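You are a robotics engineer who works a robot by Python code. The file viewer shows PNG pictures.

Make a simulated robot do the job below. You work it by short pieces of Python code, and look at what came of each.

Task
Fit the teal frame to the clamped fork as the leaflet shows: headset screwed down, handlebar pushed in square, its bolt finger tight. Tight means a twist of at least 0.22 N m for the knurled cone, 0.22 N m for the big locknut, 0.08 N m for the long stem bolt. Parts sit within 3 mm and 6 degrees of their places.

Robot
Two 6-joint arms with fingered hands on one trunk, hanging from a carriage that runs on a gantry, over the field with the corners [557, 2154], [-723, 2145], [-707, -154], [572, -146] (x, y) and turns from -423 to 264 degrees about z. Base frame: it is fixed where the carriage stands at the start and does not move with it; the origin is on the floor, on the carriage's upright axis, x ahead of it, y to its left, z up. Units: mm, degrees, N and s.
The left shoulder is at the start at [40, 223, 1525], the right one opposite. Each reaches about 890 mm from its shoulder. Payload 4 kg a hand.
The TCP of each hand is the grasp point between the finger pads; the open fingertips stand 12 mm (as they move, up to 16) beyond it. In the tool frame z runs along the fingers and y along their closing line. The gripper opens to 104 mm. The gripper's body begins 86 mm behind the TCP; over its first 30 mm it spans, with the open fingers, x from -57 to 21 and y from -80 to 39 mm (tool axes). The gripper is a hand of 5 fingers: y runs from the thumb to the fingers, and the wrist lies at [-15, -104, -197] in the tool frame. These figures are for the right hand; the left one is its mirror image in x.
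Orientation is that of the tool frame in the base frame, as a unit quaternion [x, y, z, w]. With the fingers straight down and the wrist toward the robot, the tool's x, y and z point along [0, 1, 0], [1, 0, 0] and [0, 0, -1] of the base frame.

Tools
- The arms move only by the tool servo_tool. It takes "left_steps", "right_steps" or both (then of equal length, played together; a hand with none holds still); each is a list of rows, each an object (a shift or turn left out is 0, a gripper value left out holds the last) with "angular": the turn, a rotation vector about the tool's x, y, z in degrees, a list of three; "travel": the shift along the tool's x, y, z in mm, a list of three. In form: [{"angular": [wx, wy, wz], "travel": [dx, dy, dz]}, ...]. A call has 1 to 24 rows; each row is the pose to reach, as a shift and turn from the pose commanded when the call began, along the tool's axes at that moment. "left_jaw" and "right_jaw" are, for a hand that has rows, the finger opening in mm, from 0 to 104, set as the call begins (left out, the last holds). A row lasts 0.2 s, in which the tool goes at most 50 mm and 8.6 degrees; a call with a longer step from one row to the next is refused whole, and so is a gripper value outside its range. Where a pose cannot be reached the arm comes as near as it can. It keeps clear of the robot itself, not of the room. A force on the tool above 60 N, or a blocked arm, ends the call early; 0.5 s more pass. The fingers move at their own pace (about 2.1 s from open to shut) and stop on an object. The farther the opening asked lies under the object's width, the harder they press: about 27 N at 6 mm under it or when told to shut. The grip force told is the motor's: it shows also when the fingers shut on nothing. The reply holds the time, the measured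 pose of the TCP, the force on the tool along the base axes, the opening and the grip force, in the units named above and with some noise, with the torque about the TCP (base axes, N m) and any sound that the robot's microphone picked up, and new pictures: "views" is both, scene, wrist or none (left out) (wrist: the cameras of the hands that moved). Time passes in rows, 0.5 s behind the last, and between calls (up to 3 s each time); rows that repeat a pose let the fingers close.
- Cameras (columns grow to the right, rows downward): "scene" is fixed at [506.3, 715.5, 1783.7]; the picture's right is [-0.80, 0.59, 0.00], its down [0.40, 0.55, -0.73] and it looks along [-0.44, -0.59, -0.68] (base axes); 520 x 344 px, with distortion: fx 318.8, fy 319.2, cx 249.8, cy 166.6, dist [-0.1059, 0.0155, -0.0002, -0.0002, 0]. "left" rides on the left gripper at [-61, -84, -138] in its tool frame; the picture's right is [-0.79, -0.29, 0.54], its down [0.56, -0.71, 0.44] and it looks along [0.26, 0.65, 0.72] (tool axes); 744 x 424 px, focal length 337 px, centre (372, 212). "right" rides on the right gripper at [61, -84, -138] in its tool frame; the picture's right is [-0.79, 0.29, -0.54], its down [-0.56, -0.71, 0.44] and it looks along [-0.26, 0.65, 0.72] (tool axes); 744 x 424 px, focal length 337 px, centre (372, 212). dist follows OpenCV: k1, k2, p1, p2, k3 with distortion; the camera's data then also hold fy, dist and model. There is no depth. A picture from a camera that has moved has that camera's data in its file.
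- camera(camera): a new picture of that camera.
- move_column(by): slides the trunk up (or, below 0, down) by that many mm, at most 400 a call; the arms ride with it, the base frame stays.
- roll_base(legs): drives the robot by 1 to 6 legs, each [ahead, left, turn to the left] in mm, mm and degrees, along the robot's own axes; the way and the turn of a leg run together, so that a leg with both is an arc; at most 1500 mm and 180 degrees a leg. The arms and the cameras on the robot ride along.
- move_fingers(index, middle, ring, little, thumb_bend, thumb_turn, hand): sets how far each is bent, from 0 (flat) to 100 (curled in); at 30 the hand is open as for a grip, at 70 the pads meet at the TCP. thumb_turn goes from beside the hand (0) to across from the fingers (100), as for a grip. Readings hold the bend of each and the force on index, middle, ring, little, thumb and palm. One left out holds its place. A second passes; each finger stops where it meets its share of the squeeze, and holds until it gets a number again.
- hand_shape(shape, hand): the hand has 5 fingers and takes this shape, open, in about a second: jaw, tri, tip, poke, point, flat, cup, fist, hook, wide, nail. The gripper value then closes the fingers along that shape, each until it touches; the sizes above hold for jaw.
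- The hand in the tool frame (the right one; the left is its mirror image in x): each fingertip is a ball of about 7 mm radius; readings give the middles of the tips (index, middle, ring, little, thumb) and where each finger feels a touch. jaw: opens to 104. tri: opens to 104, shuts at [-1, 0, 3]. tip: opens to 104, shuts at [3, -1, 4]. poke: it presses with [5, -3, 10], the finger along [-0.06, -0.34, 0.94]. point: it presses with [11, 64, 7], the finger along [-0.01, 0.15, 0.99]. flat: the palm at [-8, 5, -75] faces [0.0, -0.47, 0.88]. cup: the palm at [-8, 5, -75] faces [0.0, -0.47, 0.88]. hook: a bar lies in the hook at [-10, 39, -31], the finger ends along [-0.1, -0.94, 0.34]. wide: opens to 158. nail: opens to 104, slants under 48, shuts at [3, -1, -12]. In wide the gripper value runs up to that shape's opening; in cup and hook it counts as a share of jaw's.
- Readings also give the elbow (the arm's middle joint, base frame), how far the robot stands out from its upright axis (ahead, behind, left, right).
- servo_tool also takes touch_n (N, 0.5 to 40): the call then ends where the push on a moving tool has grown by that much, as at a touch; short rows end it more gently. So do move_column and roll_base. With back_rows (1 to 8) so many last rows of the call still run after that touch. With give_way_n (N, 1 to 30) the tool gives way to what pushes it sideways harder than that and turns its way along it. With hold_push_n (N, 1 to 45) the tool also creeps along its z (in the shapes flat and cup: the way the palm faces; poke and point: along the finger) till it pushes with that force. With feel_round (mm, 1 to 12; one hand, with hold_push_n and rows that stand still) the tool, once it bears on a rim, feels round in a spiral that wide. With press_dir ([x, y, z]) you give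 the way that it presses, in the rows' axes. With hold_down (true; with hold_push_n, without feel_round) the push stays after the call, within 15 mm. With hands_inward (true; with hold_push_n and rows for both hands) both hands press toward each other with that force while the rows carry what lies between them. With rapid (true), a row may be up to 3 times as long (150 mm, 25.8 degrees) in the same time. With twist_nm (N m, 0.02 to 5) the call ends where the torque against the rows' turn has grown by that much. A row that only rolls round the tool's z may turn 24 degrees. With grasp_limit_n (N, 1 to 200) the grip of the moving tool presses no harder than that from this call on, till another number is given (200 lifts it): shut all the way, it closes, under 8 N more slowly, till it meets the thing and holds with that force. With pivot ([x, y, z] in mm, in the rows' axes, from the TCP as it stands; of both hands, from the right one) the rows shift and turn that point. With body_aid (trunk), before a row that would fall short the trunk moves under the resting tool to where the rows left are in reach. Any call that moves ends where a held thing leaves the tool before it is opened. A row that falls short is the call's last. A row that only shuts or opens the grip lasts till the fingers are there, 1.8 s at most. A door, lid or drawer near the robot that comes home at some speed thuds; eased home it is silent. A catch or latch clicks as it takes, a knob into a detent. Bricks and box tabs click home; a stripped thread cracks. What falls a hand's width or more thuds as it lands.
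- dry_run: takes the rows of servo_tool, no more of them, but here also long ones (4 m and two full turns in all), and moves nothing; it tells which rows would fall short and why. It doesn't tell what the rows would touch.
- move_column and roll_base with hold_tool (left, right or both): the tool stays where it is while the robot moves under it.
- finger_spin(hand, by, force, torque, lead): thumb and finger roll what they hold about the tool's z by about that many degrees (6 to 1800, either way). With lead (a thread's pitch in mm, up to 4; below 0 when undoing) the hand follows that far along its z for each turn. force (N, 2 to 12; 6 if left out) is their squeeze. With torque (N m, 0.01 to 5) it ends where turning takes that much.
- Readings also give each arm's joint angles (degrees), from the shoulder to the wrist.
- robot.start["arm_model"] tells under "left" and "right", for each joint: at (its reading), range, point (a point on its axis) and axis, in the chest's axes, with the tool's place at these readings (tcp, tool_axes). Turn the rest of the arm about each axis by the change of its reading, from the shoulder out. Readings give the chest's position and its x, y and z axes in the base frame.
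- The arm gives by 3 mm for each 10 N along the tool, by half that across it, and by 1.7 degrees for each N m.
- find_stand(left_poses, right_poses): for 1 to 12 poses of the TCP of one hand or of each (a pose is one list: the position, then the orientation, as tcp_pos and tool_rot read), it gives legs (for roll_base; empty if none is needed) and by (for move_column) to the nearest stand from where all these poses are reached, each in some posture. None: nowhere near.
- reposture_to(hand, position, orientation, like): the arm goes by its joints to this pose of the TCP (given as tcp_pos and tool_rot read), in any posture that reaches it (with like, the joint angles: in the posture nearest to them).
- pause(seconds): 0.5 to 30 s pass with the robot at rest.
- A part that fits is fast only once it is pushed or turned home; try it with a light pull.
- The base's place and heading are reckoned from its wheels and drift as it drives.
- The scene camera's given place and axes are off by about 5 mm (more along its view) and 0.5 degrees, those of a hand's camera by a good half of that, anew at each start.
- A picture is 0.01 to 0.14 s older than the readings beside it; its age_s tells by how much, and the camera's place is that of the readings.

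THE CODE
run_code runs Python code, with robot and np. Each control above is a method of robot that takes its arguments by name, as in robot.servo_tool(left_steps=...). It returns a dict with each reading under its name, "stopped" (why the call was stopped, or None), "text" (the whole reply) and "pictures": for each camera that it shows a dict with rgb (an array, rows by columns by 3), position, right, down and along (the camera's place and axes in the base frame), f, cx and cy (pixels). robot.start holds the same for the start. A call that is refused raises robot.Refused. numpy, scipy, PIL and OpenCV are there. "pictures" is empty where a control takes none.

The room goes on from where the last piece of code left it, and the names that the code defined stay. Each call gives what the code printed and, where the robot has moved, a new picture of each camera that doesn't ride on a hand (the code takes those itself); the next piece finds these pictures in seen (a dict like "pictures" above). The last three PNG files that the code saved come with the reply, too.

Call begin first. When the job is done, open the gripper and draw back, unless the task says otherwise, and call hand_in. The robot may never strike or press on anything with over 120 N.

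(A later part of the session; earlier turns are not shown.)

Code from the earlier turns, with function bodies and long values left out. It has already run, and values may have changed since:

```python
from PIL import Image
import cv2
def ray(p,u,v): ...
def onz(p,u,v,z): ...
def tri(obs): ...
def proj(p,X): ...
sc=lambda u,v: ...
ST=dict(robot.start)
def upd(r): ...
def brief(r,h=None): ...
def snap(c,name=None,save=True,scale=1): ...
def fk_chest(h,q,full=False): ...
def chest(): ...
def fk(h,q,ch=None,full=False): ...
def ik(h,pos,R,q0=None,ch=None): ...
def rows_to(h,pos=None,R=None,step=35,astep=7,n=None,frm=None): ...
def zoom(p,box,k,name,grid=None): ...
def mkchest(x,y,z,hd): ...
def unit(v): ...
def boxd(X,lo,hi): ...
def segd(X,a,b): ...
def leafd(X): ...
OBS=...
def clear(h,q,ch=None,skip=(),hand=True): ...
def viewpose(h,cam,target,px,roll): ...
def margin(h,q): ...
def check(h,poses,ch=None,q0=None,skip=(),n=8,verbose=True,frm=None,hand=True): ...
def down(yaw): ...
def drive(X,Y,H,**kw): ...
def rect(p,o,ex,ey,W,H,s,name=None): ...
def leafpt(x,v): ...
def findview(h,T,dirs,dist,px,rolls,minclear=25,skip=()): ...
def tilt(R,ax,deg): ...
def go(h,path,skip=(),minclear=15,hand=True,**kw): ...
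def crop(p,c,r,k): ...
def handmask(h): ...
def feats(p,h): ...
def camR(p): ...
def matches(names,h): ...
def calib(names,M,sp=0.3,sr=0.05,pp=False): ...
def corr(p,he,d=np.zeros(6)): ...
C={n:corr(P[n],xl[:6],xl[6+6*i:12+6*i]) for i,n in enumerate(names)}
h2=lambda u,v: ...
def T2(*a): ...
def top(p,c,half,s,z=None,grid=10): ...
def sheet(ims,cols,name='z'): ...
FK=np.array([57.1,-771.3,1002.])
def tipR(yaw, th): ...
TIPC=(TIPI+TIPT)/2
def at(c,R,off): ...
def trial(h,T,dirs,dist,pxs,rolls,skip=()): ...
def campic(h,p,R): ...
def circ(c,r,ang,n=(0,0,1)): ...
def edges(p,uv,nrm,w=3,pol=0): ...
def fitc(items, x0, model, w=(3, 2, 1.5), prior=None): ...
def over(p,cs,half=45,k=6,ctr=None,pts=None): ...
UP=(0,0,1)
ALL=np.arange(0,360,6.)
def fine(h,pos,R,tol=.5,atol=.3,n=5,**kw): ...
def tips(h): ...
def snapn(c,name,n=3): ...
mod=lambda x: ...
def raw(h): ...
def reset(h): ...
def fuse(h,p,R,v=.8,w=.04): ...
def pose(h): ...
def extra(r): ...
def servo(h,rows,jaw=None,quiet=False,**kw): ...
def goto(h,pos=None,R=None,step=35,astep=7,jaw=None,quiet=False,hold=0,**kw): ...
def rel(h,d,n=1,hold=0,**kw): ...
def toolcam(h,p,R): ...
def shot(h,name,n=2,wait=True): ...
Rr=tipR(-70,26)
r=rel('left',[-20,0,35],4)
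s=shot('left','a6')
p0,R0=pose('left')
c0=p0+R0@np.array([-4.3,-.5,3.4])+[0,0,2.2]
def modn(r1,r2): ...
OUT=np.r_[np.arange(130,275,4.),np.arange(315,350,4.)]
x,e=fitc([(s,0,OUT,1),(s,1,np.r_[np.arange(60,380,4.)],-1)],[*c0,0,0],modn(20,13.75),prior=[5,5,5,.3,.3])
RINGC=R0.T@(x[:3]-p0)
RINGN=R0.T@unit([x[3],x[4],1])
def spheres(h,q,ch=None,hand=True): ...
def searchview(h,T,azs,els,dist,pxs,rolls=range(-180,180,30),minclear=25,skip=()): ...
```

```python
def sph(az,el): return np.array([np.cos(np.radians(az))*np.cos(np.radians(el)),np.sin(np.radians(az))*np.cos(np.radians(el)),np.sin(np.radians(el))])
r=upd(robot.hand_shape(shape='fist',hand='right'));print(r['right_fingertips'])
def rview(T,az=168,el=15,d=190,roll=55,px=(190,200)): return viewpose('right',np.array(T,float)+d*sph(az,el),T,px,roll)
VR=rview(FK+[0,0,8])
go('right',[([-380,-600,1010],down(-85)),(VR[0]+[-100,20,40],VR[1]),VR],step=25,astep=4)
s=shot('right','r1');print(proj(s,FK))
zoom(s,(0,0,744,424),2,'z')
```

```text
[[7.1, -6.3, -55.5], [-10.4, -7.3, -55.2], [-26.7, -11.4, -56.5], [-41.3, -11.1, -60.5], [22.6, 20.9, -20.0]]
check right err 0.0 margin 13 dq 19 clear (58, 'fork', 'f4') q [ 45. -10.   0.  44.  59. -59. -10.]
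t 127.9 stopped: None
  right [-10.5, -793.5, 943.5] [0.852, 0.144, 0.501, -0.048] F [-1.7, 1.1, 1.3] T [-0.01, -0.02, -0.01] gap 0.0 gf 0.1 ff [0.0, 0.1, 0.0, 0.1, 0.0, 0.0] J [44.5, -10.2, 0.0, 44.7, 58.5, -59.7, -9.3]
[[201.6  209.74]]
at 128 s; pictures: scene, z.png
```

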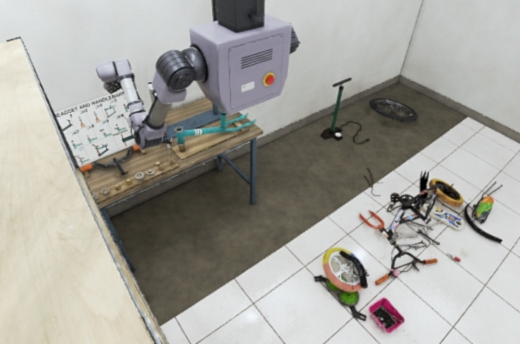

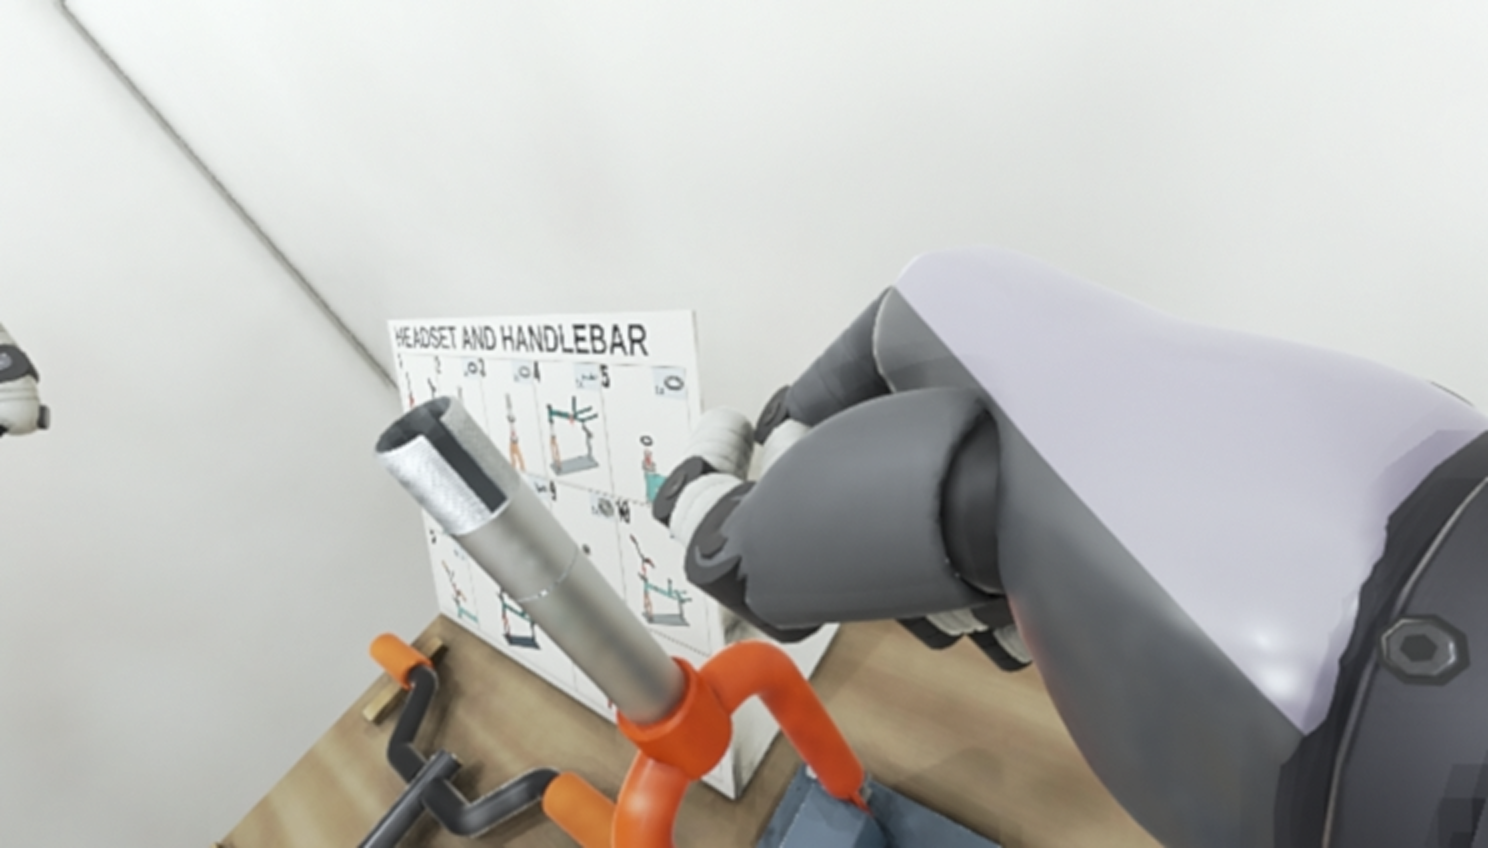

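```python
def side(p,T,half=40,s=8,marks=(),cs=()):
    T=np.array(T,float);d=T-p['position'];dh=unit([d[0],d[1],0]);ex=np.cross(dh,[0,0,1.]);dd=unit(d);ey=np.cross(dd,ex)
    im=rect(p,T-half*ex-half*ey,ex,ey,2*half,2*half,s).copy()
    def pp(X):
        X=np.atleast_2d(X)-p['position'];X=X*(np.linalg.norm(d)/(X@dd))[:,None]-d
        return np.c_[(X@ex+half)*s,(X@ey+half)*s]
    cols=[(255,0,0),(0,255,0),(0,128,255),(255,0,255),(255,255,0),(0,255,255)]
    for j,(c,r,n) in enumerate(cs):
        for u in pp(circ(c,r,np.arange(0,360,8.),n)): cv2.circle(im,(int(u[0]),int(u[1])),1,cols[j%6],-1)
    for m in marks:
        u=pp(m)[0];cv2.drawMarker(im,(int(u[0]),int(u[1])),(255,0,0),cv2.MARKER_CROSS,10,1)
    for g in np.arange(-(half//10)*10,half+.1,10):
        X=int((g+half)*s);col=(255,0,0) if g==0 else (0,0,255)
        cv2.line(im,(X,0),(X,10),col,1);cv2.line(im,(0,X),(10,X),col,1)
    return im
Rw=tipR(-85,26)
go('left',[at(FK+[60,20,50],Rw,RINGC),at(FK+[0,0,45],Rw,RINGC)],step=15,skip=('fork',))
goto('left',*at(FK+[0,0,17],Rw,RINGC),step=7,touch_n=3)
sl=shot('left','b1');sr=shot('right','r2',wait=False)
def held(h='left'):
    p0,R0=pose(h);return p0+R0@RINGC,R0@RINGN
c,n=held();print(c,n)
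cs=[(FK,12.7,UP),(c,20,n),(c,13.75,n)]
sheet([side(sl,FK+[0,0,10],cs=cs),side(sr,FK+[0,0,10],cs=cs)],2)
```

```text
check left err 0.0 margin 11 dq 11 clear (172, 'leaf', 'f0') q [ 34. -12.   0.  94.   0. -88.  25.]
t 131.6 stopped: None
  left [60.4, -771.9, 1048.0] [0.968, 0.114, -0.225, 0.004] F [-0.7, 0.0, -0.4] T [0.01, -0.02, -0.01] gap 32.9 gf 10.3 ff [9.6, 0.0, 0.0, 0.0, 9.6, 0.0] J [34.1, -12.4, 0.0, 93.6, 0.3, -87.5, 24.9]
t 133.1 stopped: None
  left [63.3, -769.7, 1018.4] [0.967, 0.113, -0.226, 0.003] F [0.0, -0.8, -0.4] T [-0.01, 0.04, -0.01] gap 32.9 gf 9.9 ff [9.7, 0.1, 0.0, 0.0, 9.5, 0.1] J [31.6, -11.8, 0.0, 92.3, 1.0, -83.7, 24.4]
   est [  62.57 -769.71 1019.19]
[  57.61 -771.57 1018.84] [ 0.02 -0.02  1.  ]
at 134 s; pictures: scene, z.png
```

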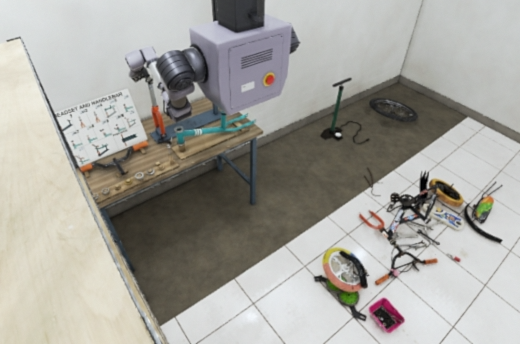

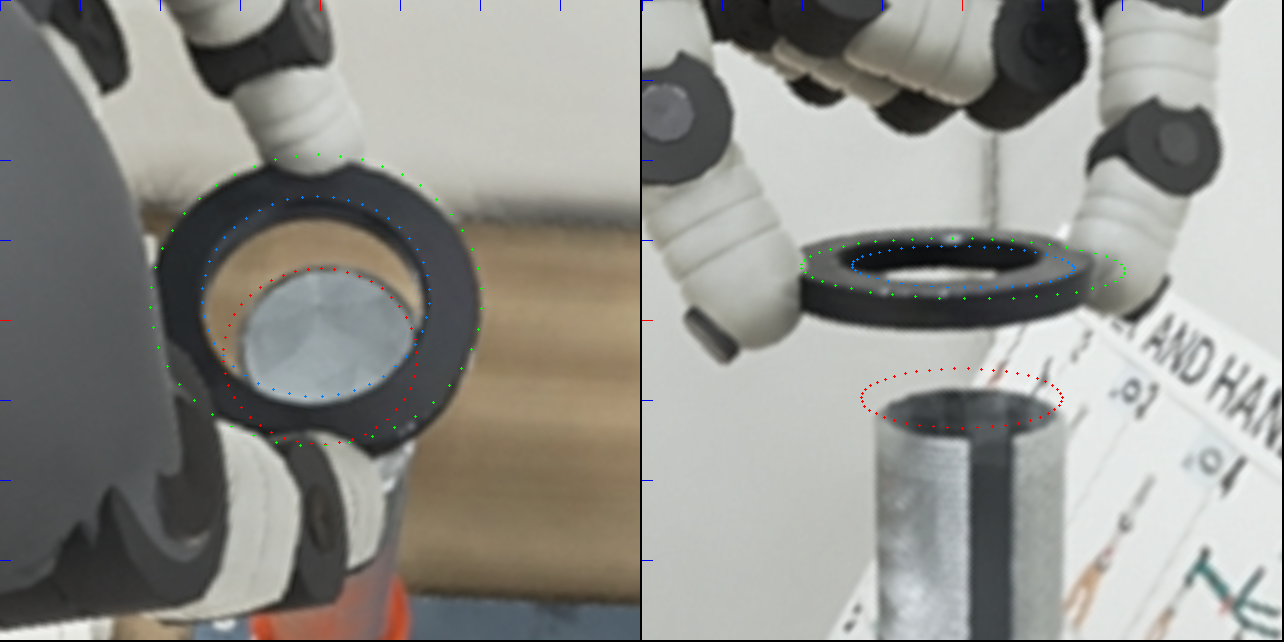

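```python
print(sr['position'],sr['rawpic']['position'],sr['along'],sr['rawpic']['along'],{k:v for k,v in sr['rawpic'].items() if k in('f','cx','cy','dist')})
print(sl['position'],sl['rawpic']['position'])
pts=[FK,[94.75,-819.9,672.5],[57,-771.3,872],[354.3,-568.4,689.6]]
im=cv2.resize(sr['rgb'],None,fx=2,fy=2,interpolation=cv2.INTER_CUBIC)
for u in proj(sr,pts+list(sl['tips'])): cv2.drawMarker(im,(int(u[0]*2+1),int(u[1]*2+1)),(255,0,0),cv2.MARKER_CROSS,10,1)
Image.fromarray(im).save('z.png')
```

```text
[-122.76 -731.95 1059.01] [-122.8 -730.1 1058.7] [ 0.68 -0.5  -0.54] [ 0.68 -0.51 -0.54] {'f': 336.9, 'cx': 372.0, 'cy': 212.0}
[  52.99 -691.26 1174.34] [  51.1 -694.  1174.4]
at 134 s; pictures: z.png
```

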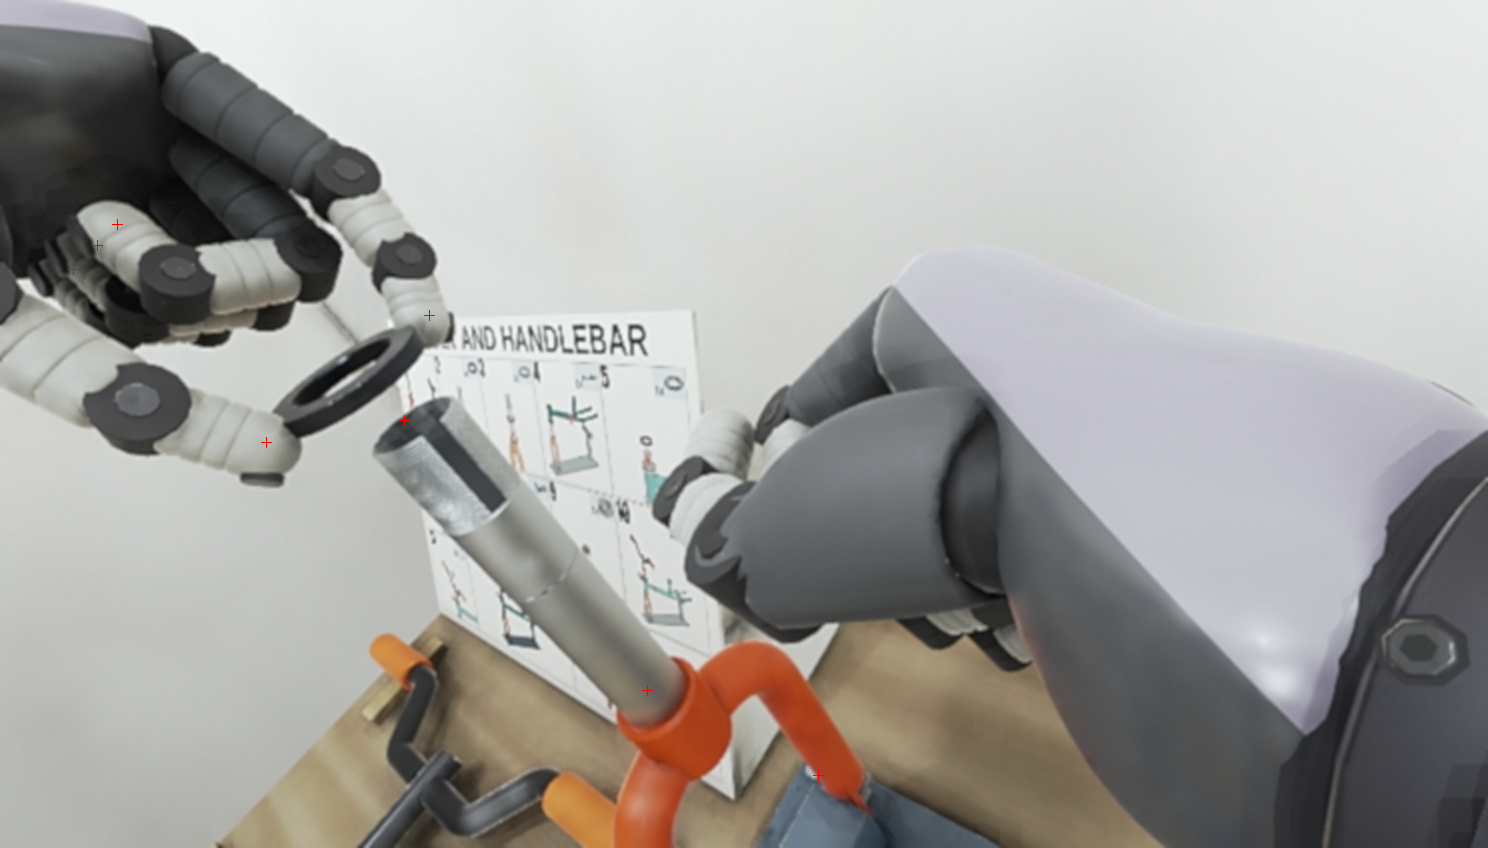

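```python
rel('left',[-1.8,-3.1,0],2,quiet=True)
rel('left',[0,0,-8],4,touch_n=2)
sl=shot('left','b2');sr=shot('right','r3',wait=False)
c,n=held();print(c,n)
sheet([side(sl,FK+[0,0,5],30,11),side(sr,FK+[0,0,5],30,11)],2)
```

```text
t 135.5 stopped: None
  left [61.6, -771.3, 1011.1] [0.968, 0.113, -0.225, 0.004] F [0.2, -0.9, -0.2] T [0.01, 0.0, -0.01] gap 32.9 gf 10.0 ff [9.5, 0.1, 0.0, 0.0, 9.6, 0.0] J [31.3, -12.0, 0.0, 91.0, 0.8, -82.1, 24.3]
   est [  61.39 -772.63 1011.14]
[  56.34 -774.32 1010.73] [ 0.02 -0.02  1.  ]
at 136 s; pictures: scene, z.png
```

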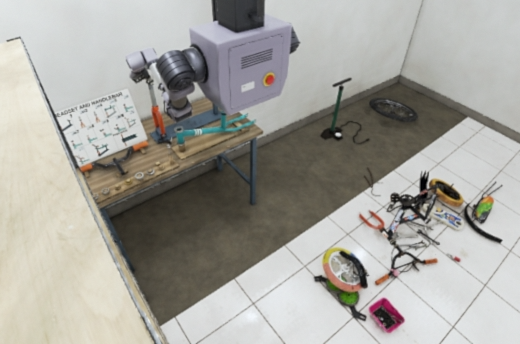

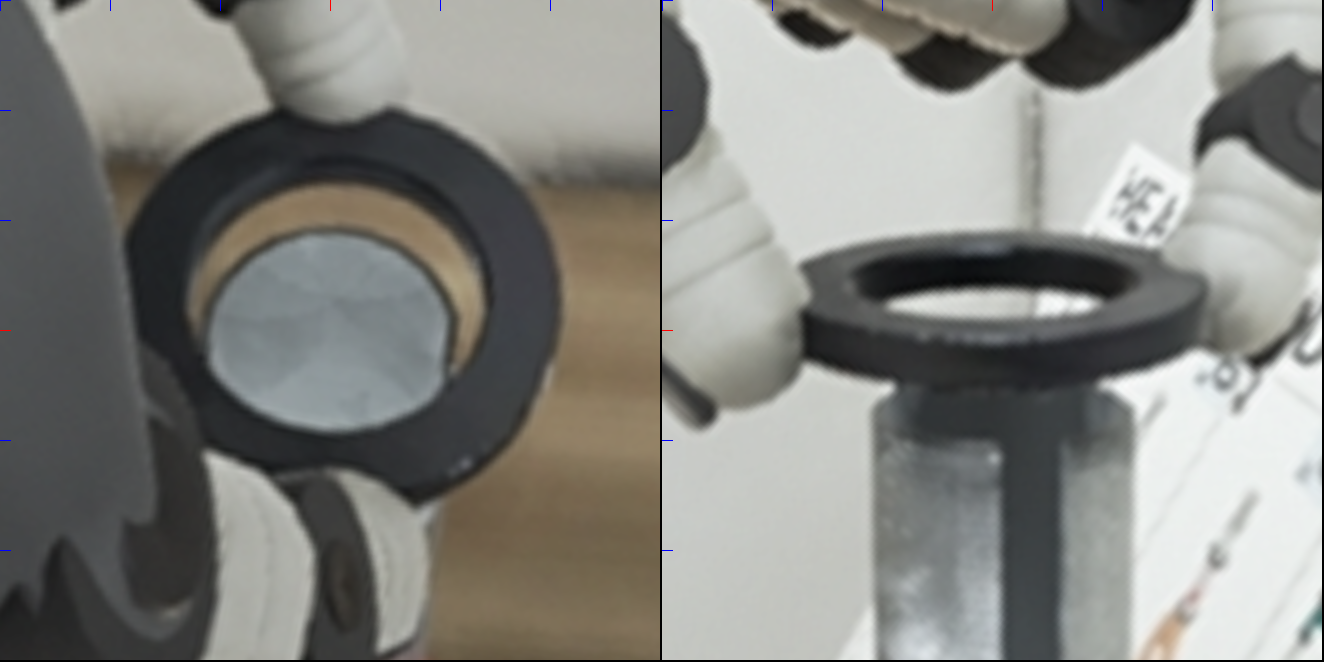

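```python
rel('left',[.6,-.6,0],1,quiet=True)
r=rel('left',[0,0,-30],15,touch_n=2.5)
sl=shot('left','b3');sr=shot('right','r4',wait=False)
c,n=held();print(c,n,ST['left_ft_force'])
sheet([side(sl,c,40,8),side(sr,c+[0,0,10],40,8)],2)
```

```text
t 139.8 stopped: None
  left [62.9, -772.0, 981.1] [0.968, 0.113, -0.225, 0.004] F [-0.4, -1.6, 0.7] T [-0.03, -0.02, 0.0] gap 32.9 gf 9.9 ff [10.2, 0.1, 0.1, 0.1, 9.0, 0.0] J [29.2, -11.4, 0.0, 88.4, 1.5, -77.6, 23.8]
   est [  62.3  -772.89  981.38]
[  57.26 -774.43  980.88] [ 0.02 -0.02  1.  ] [-0.2, -0.6, -1.2]
at 140 s; pictures: scene, z.png
```

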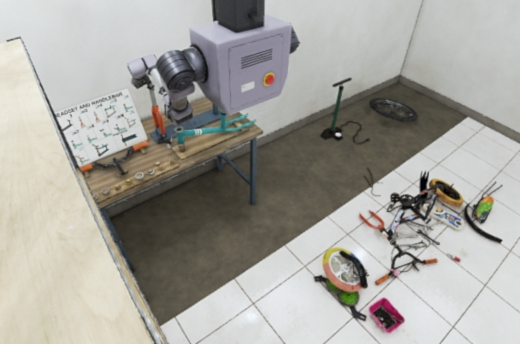

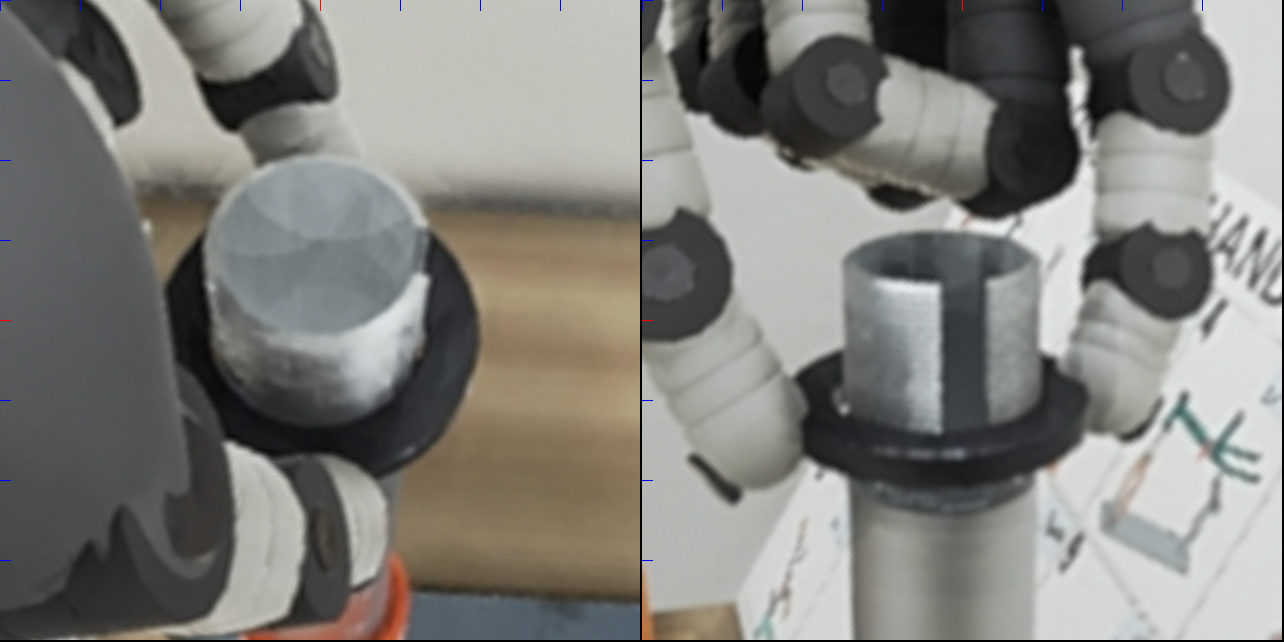

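```python
for k in range(2):
    r=rel('left',[0,0,-42],12,touch_n=3)
    if r['stopped']: break
print(r.get('left_touch'))
sl=shot('left','b4');sr=shot('right','r5',wait=False)
c,n=held();print(c,n,ST['left_ft_force'])
sheet([sl['rgb'],sr['rgb']],2)
```

```text
t 143.2 stopped: None
  left [61.9, -772.4, 940.2] [0.968, 0.112, -0.226, 0.005] F [-1.1, -1.4, 0.3] T [0.03, 0.01, 0.0] gap 32.9 gf 9.4 ff [10.5, 0.0, 0.0, 0.0, 9.0, 0.0] J [27.0, -10.7, 0.0, 84.3, 2.4, -71.2, 23.1]
   est [  62.23 -772.73  939.68]
t 146.1 stopped: None
  left [62.7, -772.2, 898.2] [0.968, 0.112, -0.226, 0.005] F [0.0, -2.4, 1.1] T [0.0, -0.05, -0.02] gap 32.7 gf 10.0 ff [10.6, 0.0, 0.0, 0.0, 8.8, 0.0] J [25.5, -10.0, 0.0, 78.9, 3.3, -64.4, 22.3]
   est [  62.23 -772.73  897.68]
[[-6.8, 18.7, 3.8], None, None, None, [-0.7, -18.3, 2.6]]
[  57.3  -773.94  897.37] [ 0.02 -0.02  1.  ] [-0.2, -3.2, 0.1]
at 147 s; pictures: scene, z.png
```

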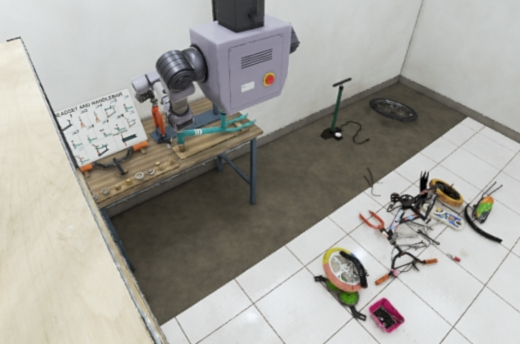

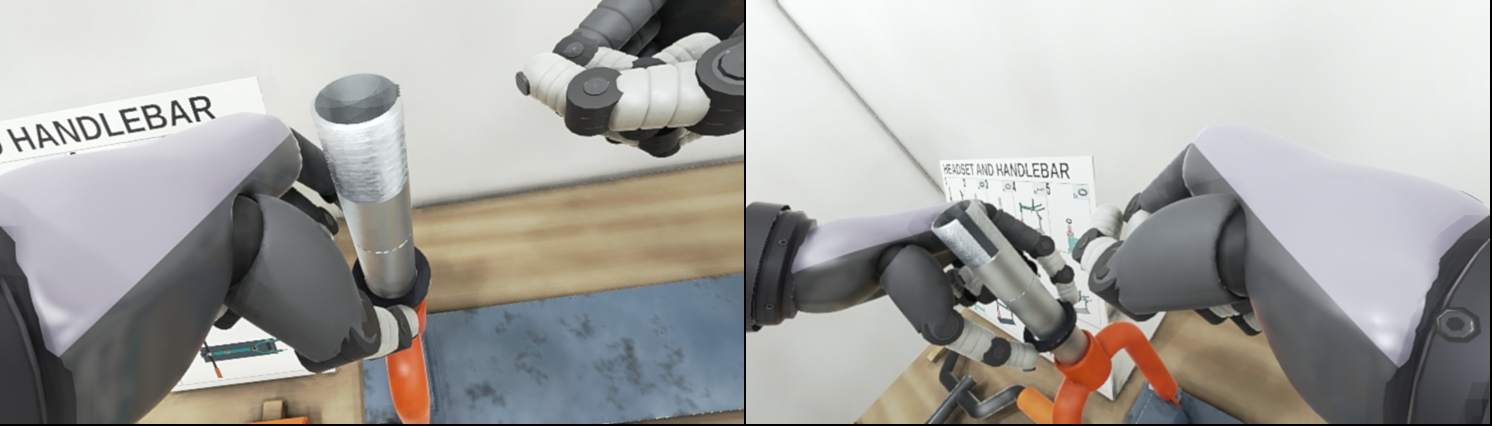

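```python
rel('left',[0,-.8,0],1,quiet=True)
r=rel('left',[0,0,-32],20,touch_n=3)
r=upd(robot.pause(seconds=.6));print(r['left_mean force'],r.get('left_touch'))
sl=shot('left','b5');sr=shot('right','r6',wait=False)
c,n=held();print(c,n)
sheet([side(sl,c,40,8),side(sr,c,40,8)],2)
```

```text
t 151.7 stopped: stopped in row 20 (left hand): the force on the tool changed by as much as was asked; the commanded pose now lies on the row's line, as far along as the tool got
  left [62.1, -773.8, 869.6] [0.968, 0.113, -0.225, 0.003] F [-0.9, 0.9, 1.5] T [0.0, 0.03, 0.01] gap 32.8 gf 10.4 ff [9.5, 0.0, 0.1, 0.1, 9.9, 0.0] J [25.3, -9.4, 0.0, 73.9, 4.2, -59.3, 21.8]
   est [  62.1  -773.09  869.6 ]
   >> ["stopped in row 20 (left hand): the force on the tool changed by as much as was asked; the commanded pose now lies on the row's line, as far along as the tool got"]
[-0.28, 0.35, 1.09] [[-6.7, 19.2, 4.4], None, None, None, [-0.6, -18.4, 3.2]]
[  57.39 -774.74  868.48] [ 0.02 -0.02  1.  ]
at 153 s; pictures: scene, z.png
```

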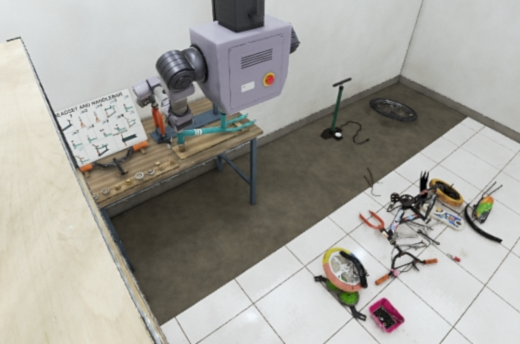

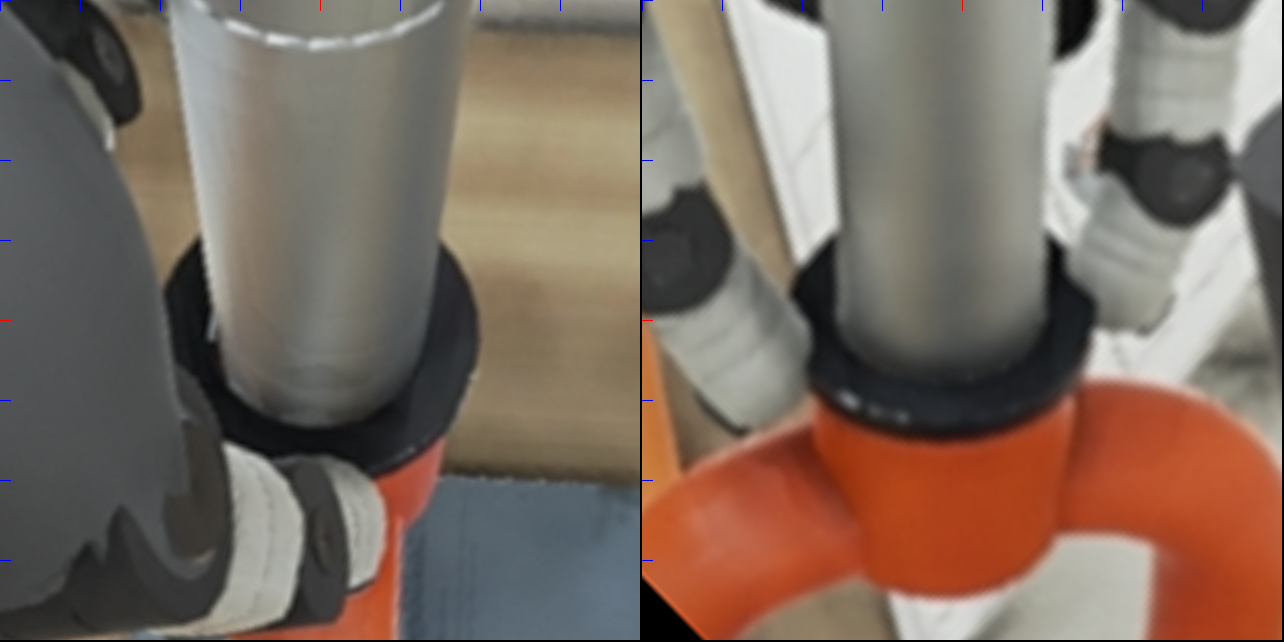

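```python
AX=np.array([57.3,-773.6])
servo('left',[{}]*6,jaw=56,quiet=True)
r=rel('left',[0,0,12],3,touch_n=3,quiet=True)
r=rel('left',[60,8,10],6,touch_n=3)
sr=shot('right','r7')
BRG=np.array([233.6,-506.5,680.2])
Rb=tipR(-75,26)
go('left',[at([180,-680,930],Rw,TIPC),at([240,-530,800],Rb,TIPC),at(BRG+[0,0,35],Rb,TIPC)],step=25,astep=4,minclear=8)
s=shot('left','c1')
x,e=fitc([(s,0,np.arange(110,330,4.),-1),(s,1,np.arange(0,180,5.),0)],[233.6,-506.5,682,20.8,13.4],mod,prior=[5,5,.005,5,5]);print(x,e)
sheet([side(sr,[57,-773,868],40,8),over(s,mod(x),64,5,ctr=(420,300),pts=s['tips'][[0,4]])],2)
```

```text
t 159.4 stopped: None
  left [121.5, -764.5, 888.7] [0.968, 0.113, -0.225, 0.003] F [0.4, 0.3, 1.0] T [0.01, 0.02, 0.0] gap 55.9 gf 0.1 ff [0.0, 0.1, 0.0, 0.1, 0.0, 0.0] J [23.9, -2.1, 0.0, 81.2, 11.7, -65.3, 20.8]
   est [ 121.96 -765.21  890.15]
check left err 0.0 margin 26 dq 13 clear (6, 'bar', 'f0') q [-20.  13.   0.  96.  22. -35.  27.]
Traceback (most recent call last):
  File "code49", line 9, in <module>
    go('left',[at([180,-680,930],Rw,TIPC),at([240,-530,800],Rb,TIPC),at(BRG+[0,0,35],Rb,TIPC)],step=25,astep=4,minclear=8)
    ~~^^^^^^^^^^^^^^^^^^^^^^^^^^^^^^^^^^^^^^^^^^^^^^^^^^^^^^^^^^^^^^^^^^^^^^^^^^^^^^^^^^^^^^^^^^^^^^^^^^^^^^^^^^^^^^^^^^^^
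  File "code16", line 6, in go
    if e>1.5 or w[0]<minclear: raise RuntimeError('path not ok')
                               ^^^^^^^^^^^^^^^^^^^^^^^^^^^^^^^^^
RuntimeError: path not ok
at 160 s; pictures: scene
```

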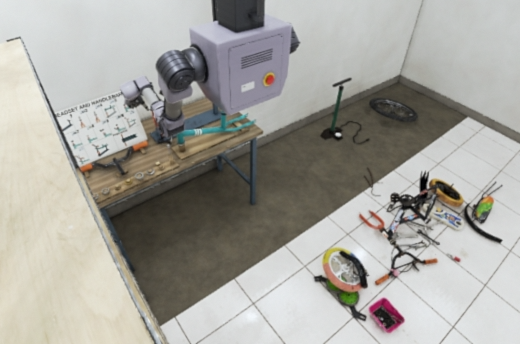

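```python
print('stem top',T2(('s1',1035,297),('s2',917,222),('s3',708,243)))
print('grip end',T2(('s3',1000,25),('s4',935,265),('s5',883,508),('s6',1035,635)))
print('grip in',T2(('s1',1222,122),('s2',1143,70),('s3',866,112),('s4',835,335)))
print('cross',T2(('s1',1065,330),('s2',925,258),('s3',712,272)))
print('l grip in',T2(('s1',835,392),('s2',727,293)))
OBS['bar']=lambda X:np.minimum(np.minimum(segd(X,[354,-575,690],[354,-690,690])-13,segd(X,[290,-665,690],[420,-665,690])-12),boxd(X,[175,-740,660],[530,-690,704]))
go('left',[at([180,-680,930],Rw,TIPC),at([240,-530,800],Rb,TIPC),at(BRG+[0,0,35],Rb,TIPC)],step=25,astep=4,minclear=8)
s=shot('left','c1')
x,e=fitc([(s,0,np.arange(110,330,4.),-1),(s,1,np.arange(0,180,5.),0)],[233.6,-506.5,682,20.8,13.4],mod,prior=[5,5,.005,5,5]);print(x,e)
sheet([side(sr,[57,-773,868],40,8),over(s,mod(x),64,5,ctr=(420,300),pts=s['tips'][[0,4]])],2)
```

```text
stem top (array([ 354.71, -701.36,  690.14]), [1.9, 0.8, 1.3])
grip end (array([ 160.19, -724.49,  690.15]), [1.2, 1.3, 0.8, 0.7])
grip in (array([ 238.24, -725.34,  690.12]), [0.6, 1.0, 0.1, 0.9])
cross (array([ 355.54, -674.21,  691.08]), [2.2, 0.8, 1.4])
l grip in (array([ 470.97, -723.04,  689.26]), [0.6, 0.6])
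check left err 0.0 margin 26 dq 13 clear (14, 'parts', 'f4') q [-20.  13.   0.  96.  22. -35.  27.]
t 164.8 stopped: None
  left [239.7, -504.9, 718.8] [0.954, 0.197, -0.225, 0.022] F [-0.2, 0.8, -0.5] T [0.0, -0.01, 0.01] gap 55.9 gf 0.0 ff [0.0, 0.0, 0.1, 0.0, 0.0, 0.1] J [-19.8, 13.8, 0.0, 96.1, 22.5, -35.0, 27.8]
[ 234.45 -506.66  682.     20.65   12.55] 0.0432910555087039
at 165 s; pictures: scene, z.png
```

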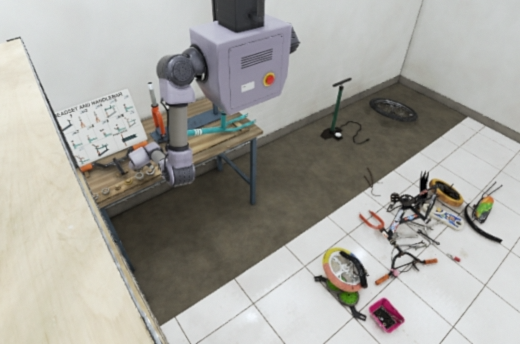

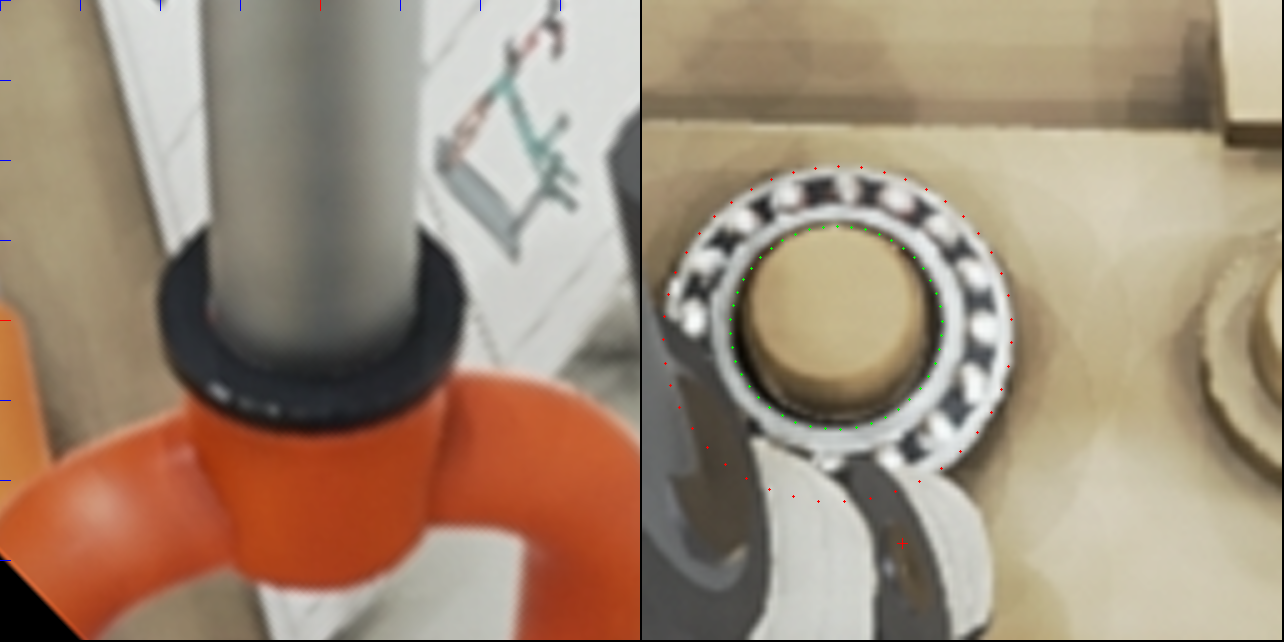

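```python
x,e=fitc([(s,0,np.arange(130,330,4.),-1),(C['s3'],0,np.arange(180,400,4.),-1),(C['s4'],0,np.arange(180,400,4.),-1),(C['s3'],1,np.arange(30,200,4.),1),(C['s4'],1,ALL,1),(s,1,np.arange(30,170,5.),1)],[234,-506.5,682,20.7,13.2],mod,prior=[5,5,5,5,5]);print(x,e)
BRG=np.array([234.4,-506.6,680.0])
goto('left',*at(BRG+[0,0,8],Rb,TIPC),step=6,touch_n=2.5,quiet=True)
goto('left',*at(BRG,Rb,TIPC),step=1.5,touch_n=2)
s=shot('left','c2')
x,e=fitc([(s,0,np.arange(130,330,4.),-1),(s,1,np.arange(30,170,5.),1)],[234.4,-506.5,682,20.7,13.2],mod,prior=[5,5,5,.005,5]);print(x,e)
print(s['tips'][[0,4]],s['tips'][[0,4]].mean(0),ST.get('left_touch'))
cs=[(x[:3],20.7,UP),(x[:3]-[0,0,5],20.7,UP)]
sheet([over(s,cs,70,8,ctr=(392,275),pts=s['tips'][[0,4]])],1)
```

```text
[ 233.9  -505.45  685.9    20.23   12.59] 0.24294258323179696
t 168.4 stopped: None
  left [239.3, -504.7, 679.1] [0.955, 0.198, -0.222, 0.022] F [0.9, 0.0, 0.0] T [0.02, 0.02, -0.01] gap 55.9 gf 0.0 ff [0.0, 0.0, 0.0, 0.0, 0.1, 0.0] J [-16.9, 12.1, 0.0, 87.2, 25.1, -29.5, 22.2]
   est [ 239.5  -505.17  680.91]
[ 234.37 -506.52  683.11   20.7    12.44] 0.07580612032359628
[[ 243.61 -540.94  679.93]
 [ 224.54 -472.63  679.81]] [ 234.08 -506.79  679.87] [[-6.4, 19.5, 4.1], None, None, None, [-1.1, -18.7, 3.1]]
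at 169 s; pictures: scene, z.png
```

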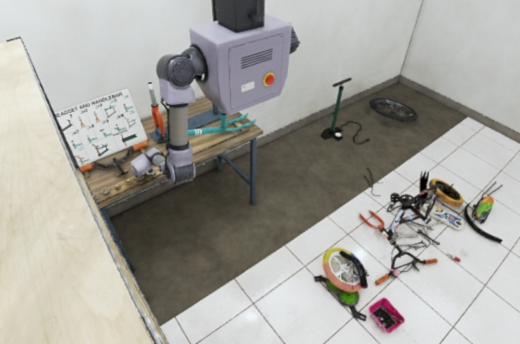

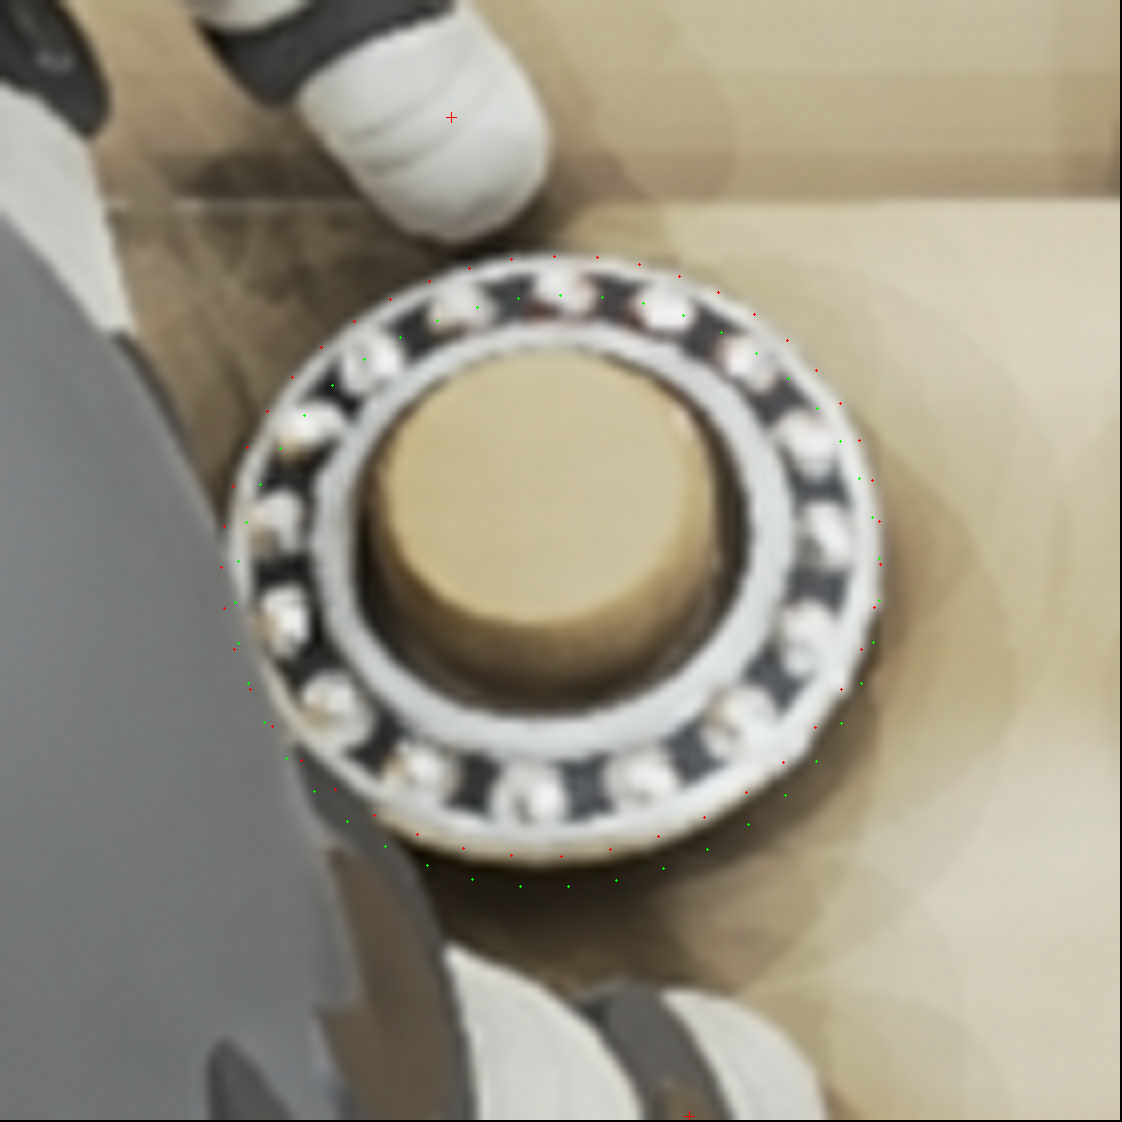

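```python
rel('left',[.2,.3,.4],1,quiet=True)
r=servo('left',[{}]*8,jaw=25,grasp_limit_n=10)
print(r['left_fingertips'],r.get('left_touch'))
rel('left',[0,0,15],5,quiet=True)
r=rel('left',[0,0,35],4)
print(r['left_fingertips'],r.get('left_touch'))
s=shot('left','c3')
p0,R0=pose('left');c0=p0+R0@RINGC
x,e=fitc([(s,0,OUT,-1),(s,1,np.arange(0,180,4.),1)],[*c0,0,0],modn(20.7,12.8),prior=[5,5,5,.3,.3]);print(x-[*c0,0,0],e,np.degrees(x[3:]))
sheet([over(s,modn(20.7,12.8)(x),70,8,ctr=(392,275),pts=s['tips'][[0,4]])],1)
```

```text
t 172.0 stopped: None
  left [239.4, -505.5, 681.0] [0.955, 0.197, -0.222, 0.024] F [0.4, -0.6, -0.6] T [0.02, 0.04, 0.0] gap 35.8 gf 4.1 ff [4.1, 0.0, 0.1, 0.0, 3.2, 0.1] J [-17.0, 12.2, 0.0, 87.5, 25.1, -29.6, 22.4]
   est [ 239.69 -504.91  681.28]
[[-7.8, 22.9, 4.8], [10.1, -4.0, -54.9], [26.7, -5.8, -63.5], [41.5, -8.6, -68.6], [0.4, -27.6, 3.1]] [[-6.8, 18.4, 3.8], None, None, None, [-1.0, -21.3, 3.0]]
t 174.6 stopped: None
  left [240.3, -502.8, 730.8] [0.955, 0.197, -0.222, 0.024] F [0.8, 0.6, -0.4] T [0.0, -0.01, 0.01] gap 36.7 gf 4.6 ff [3.3, 0.1, 0.0, 0.0, 3.2, 0.0] J [-20.8, 14.3, 0.0, 98.9, 21.0, -36.4, 29.7]
   est [ 239.89 -504.25  730.94]
[[-7.8, 22.9, 4.8], [10.0, -3.1, -55.8], [26.6, -4.4, -62.3], [41.5, -8.6, -68.6], [1.5, -27.0, 3.1]] [[-6.9, 19.2, 4.5], None, None, None, [-0.1, -21.4, 3.8]]
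[-0.61  1.83  0.35  0.1  -0.07] 0.263001755334461 [ 5.89 -4.26]
at 175 s; pictures: scene, z.png
```

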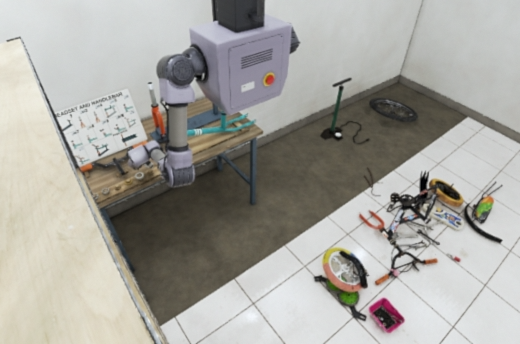

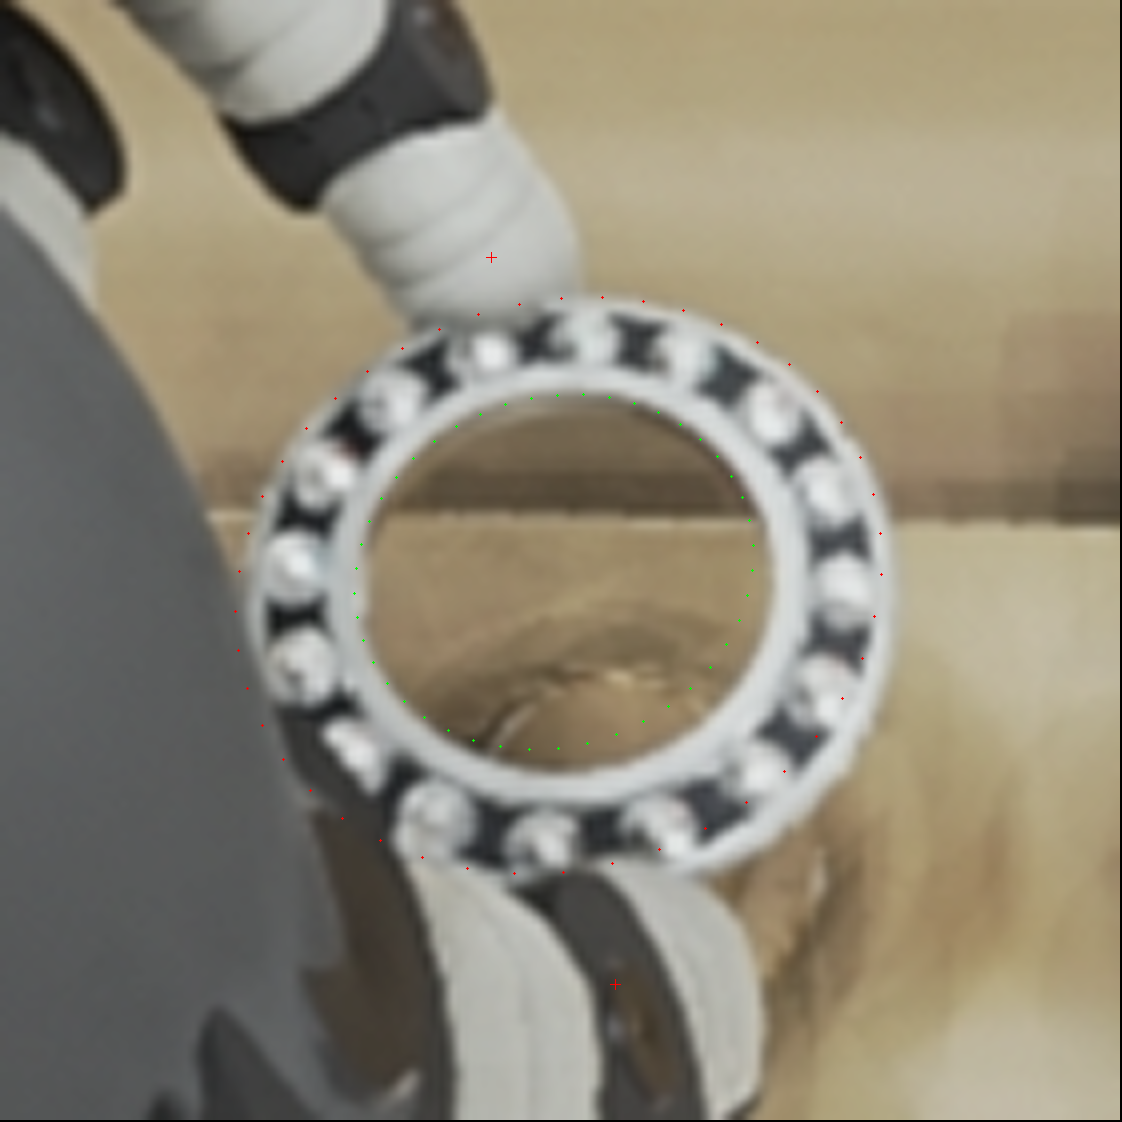

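```python
c1=c0+[-1.8,3.2,0]
x,e=fitc([(s,0,OUT,-1),(s,1,np.arange(0,360,4.),1)],[*c1,0,0],modn(20.7,13.1),prior=[5,5,5,.3,.3]);print(x-[*c0,0,0],e,np.degrees(x[3:]))
im0=over(s,modn(20.7,13.1)(x),60,5,ctr=(392,275))
RINGC0=RINGC.copy()
RINGC=R0.T@(x[:3]-p0);RINGN=R0.T@unit([x[3],x[4],1]);print(RINGC,RINGN)
FT=np.array([AX[0],AX[1]-.7,1002])
go('left',[at([235,-560,880],Rb,RINGC),at([190,-690,1040],Rw,RINGC)],step=22,astep=4)
go('left',[at(FT+[60,20,50],Rw,RINGC),at(FT+[0,0,40],Rw,RINGC)],step=15,skip=('fork',))
goto('left',*at(FT+[0,0,12],Rw,RINGC),step=5,touch_n=2)
sl=shot('left','d1');sr=shot('right','r8',wait=False)
sheet([side(sl,FK+[0,0,5],30,11),side(sr,FK+[0,0,5],30,11),im0],2)
```

```text
[-1.49  2.4   0.05 -0.03  0.02] 0.19061612046626755 [-1.69  0.94]
[-4.89 -2.33  3.11] [-0.45 -0.07 -0.89]
check left err 0.0 margin 23 dq 8 clear (76, 'parts', 'f4') q [ 21.  14.   0. 114.  26. -92.  32.]
t 179.5 stopped: None
  left [196.6, -689.8, 1039.3] [0.968, 0.112, -0.225, 0.005] F [0.7, 0.5, -0.3] T [0.02, 0.0, 0.0] gap 36.7 gf 4.1 ff [3.8, 0.0, 0.1, 0.0, 3.8, 0.0] J [20.7, 14.3, 0.0, 113.7, 26.1, -91.8, 32.6]
check left err 0.0 margin 11 dq 10 clear (164, 'leaf', 'f0') q [ 34. -12.   0.  92.   1. -86.  25.]
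t 182.7 stopped: None
  left [63.1, -773.6, 1044.6] [0.967, 0.112, -0.23, 0.002] F [-0.5, -0.6, 0.5] T [-0.01, 0.0, 0.02] gap 36.7 gf 4.3 ff [3.8, 0.1, 0.0, 0.1, 3.9, 0.0] J [34.3, -11.7, 0.0, 92.6, 1.4, -86.8, 25.3]
t 184.3 stopped: None
  left [63.9, -776.1, 1015.3] [0.968, 0.112, -0.226, 0.001] F [0.0, 1.1, 0.9] T [0.02, 0.02, -0.01] gap 36.9 gf 4.4 ff [4.0, 0.0, 0.0, 0.1, 4.1, 0.1] J [32.3, -11.4, 0.0, 90.3, 1.5, -82.7, 24.5]
   est [  63.59 -775.61 1014.81]
at 185 s; pictures: scene, z.png
```

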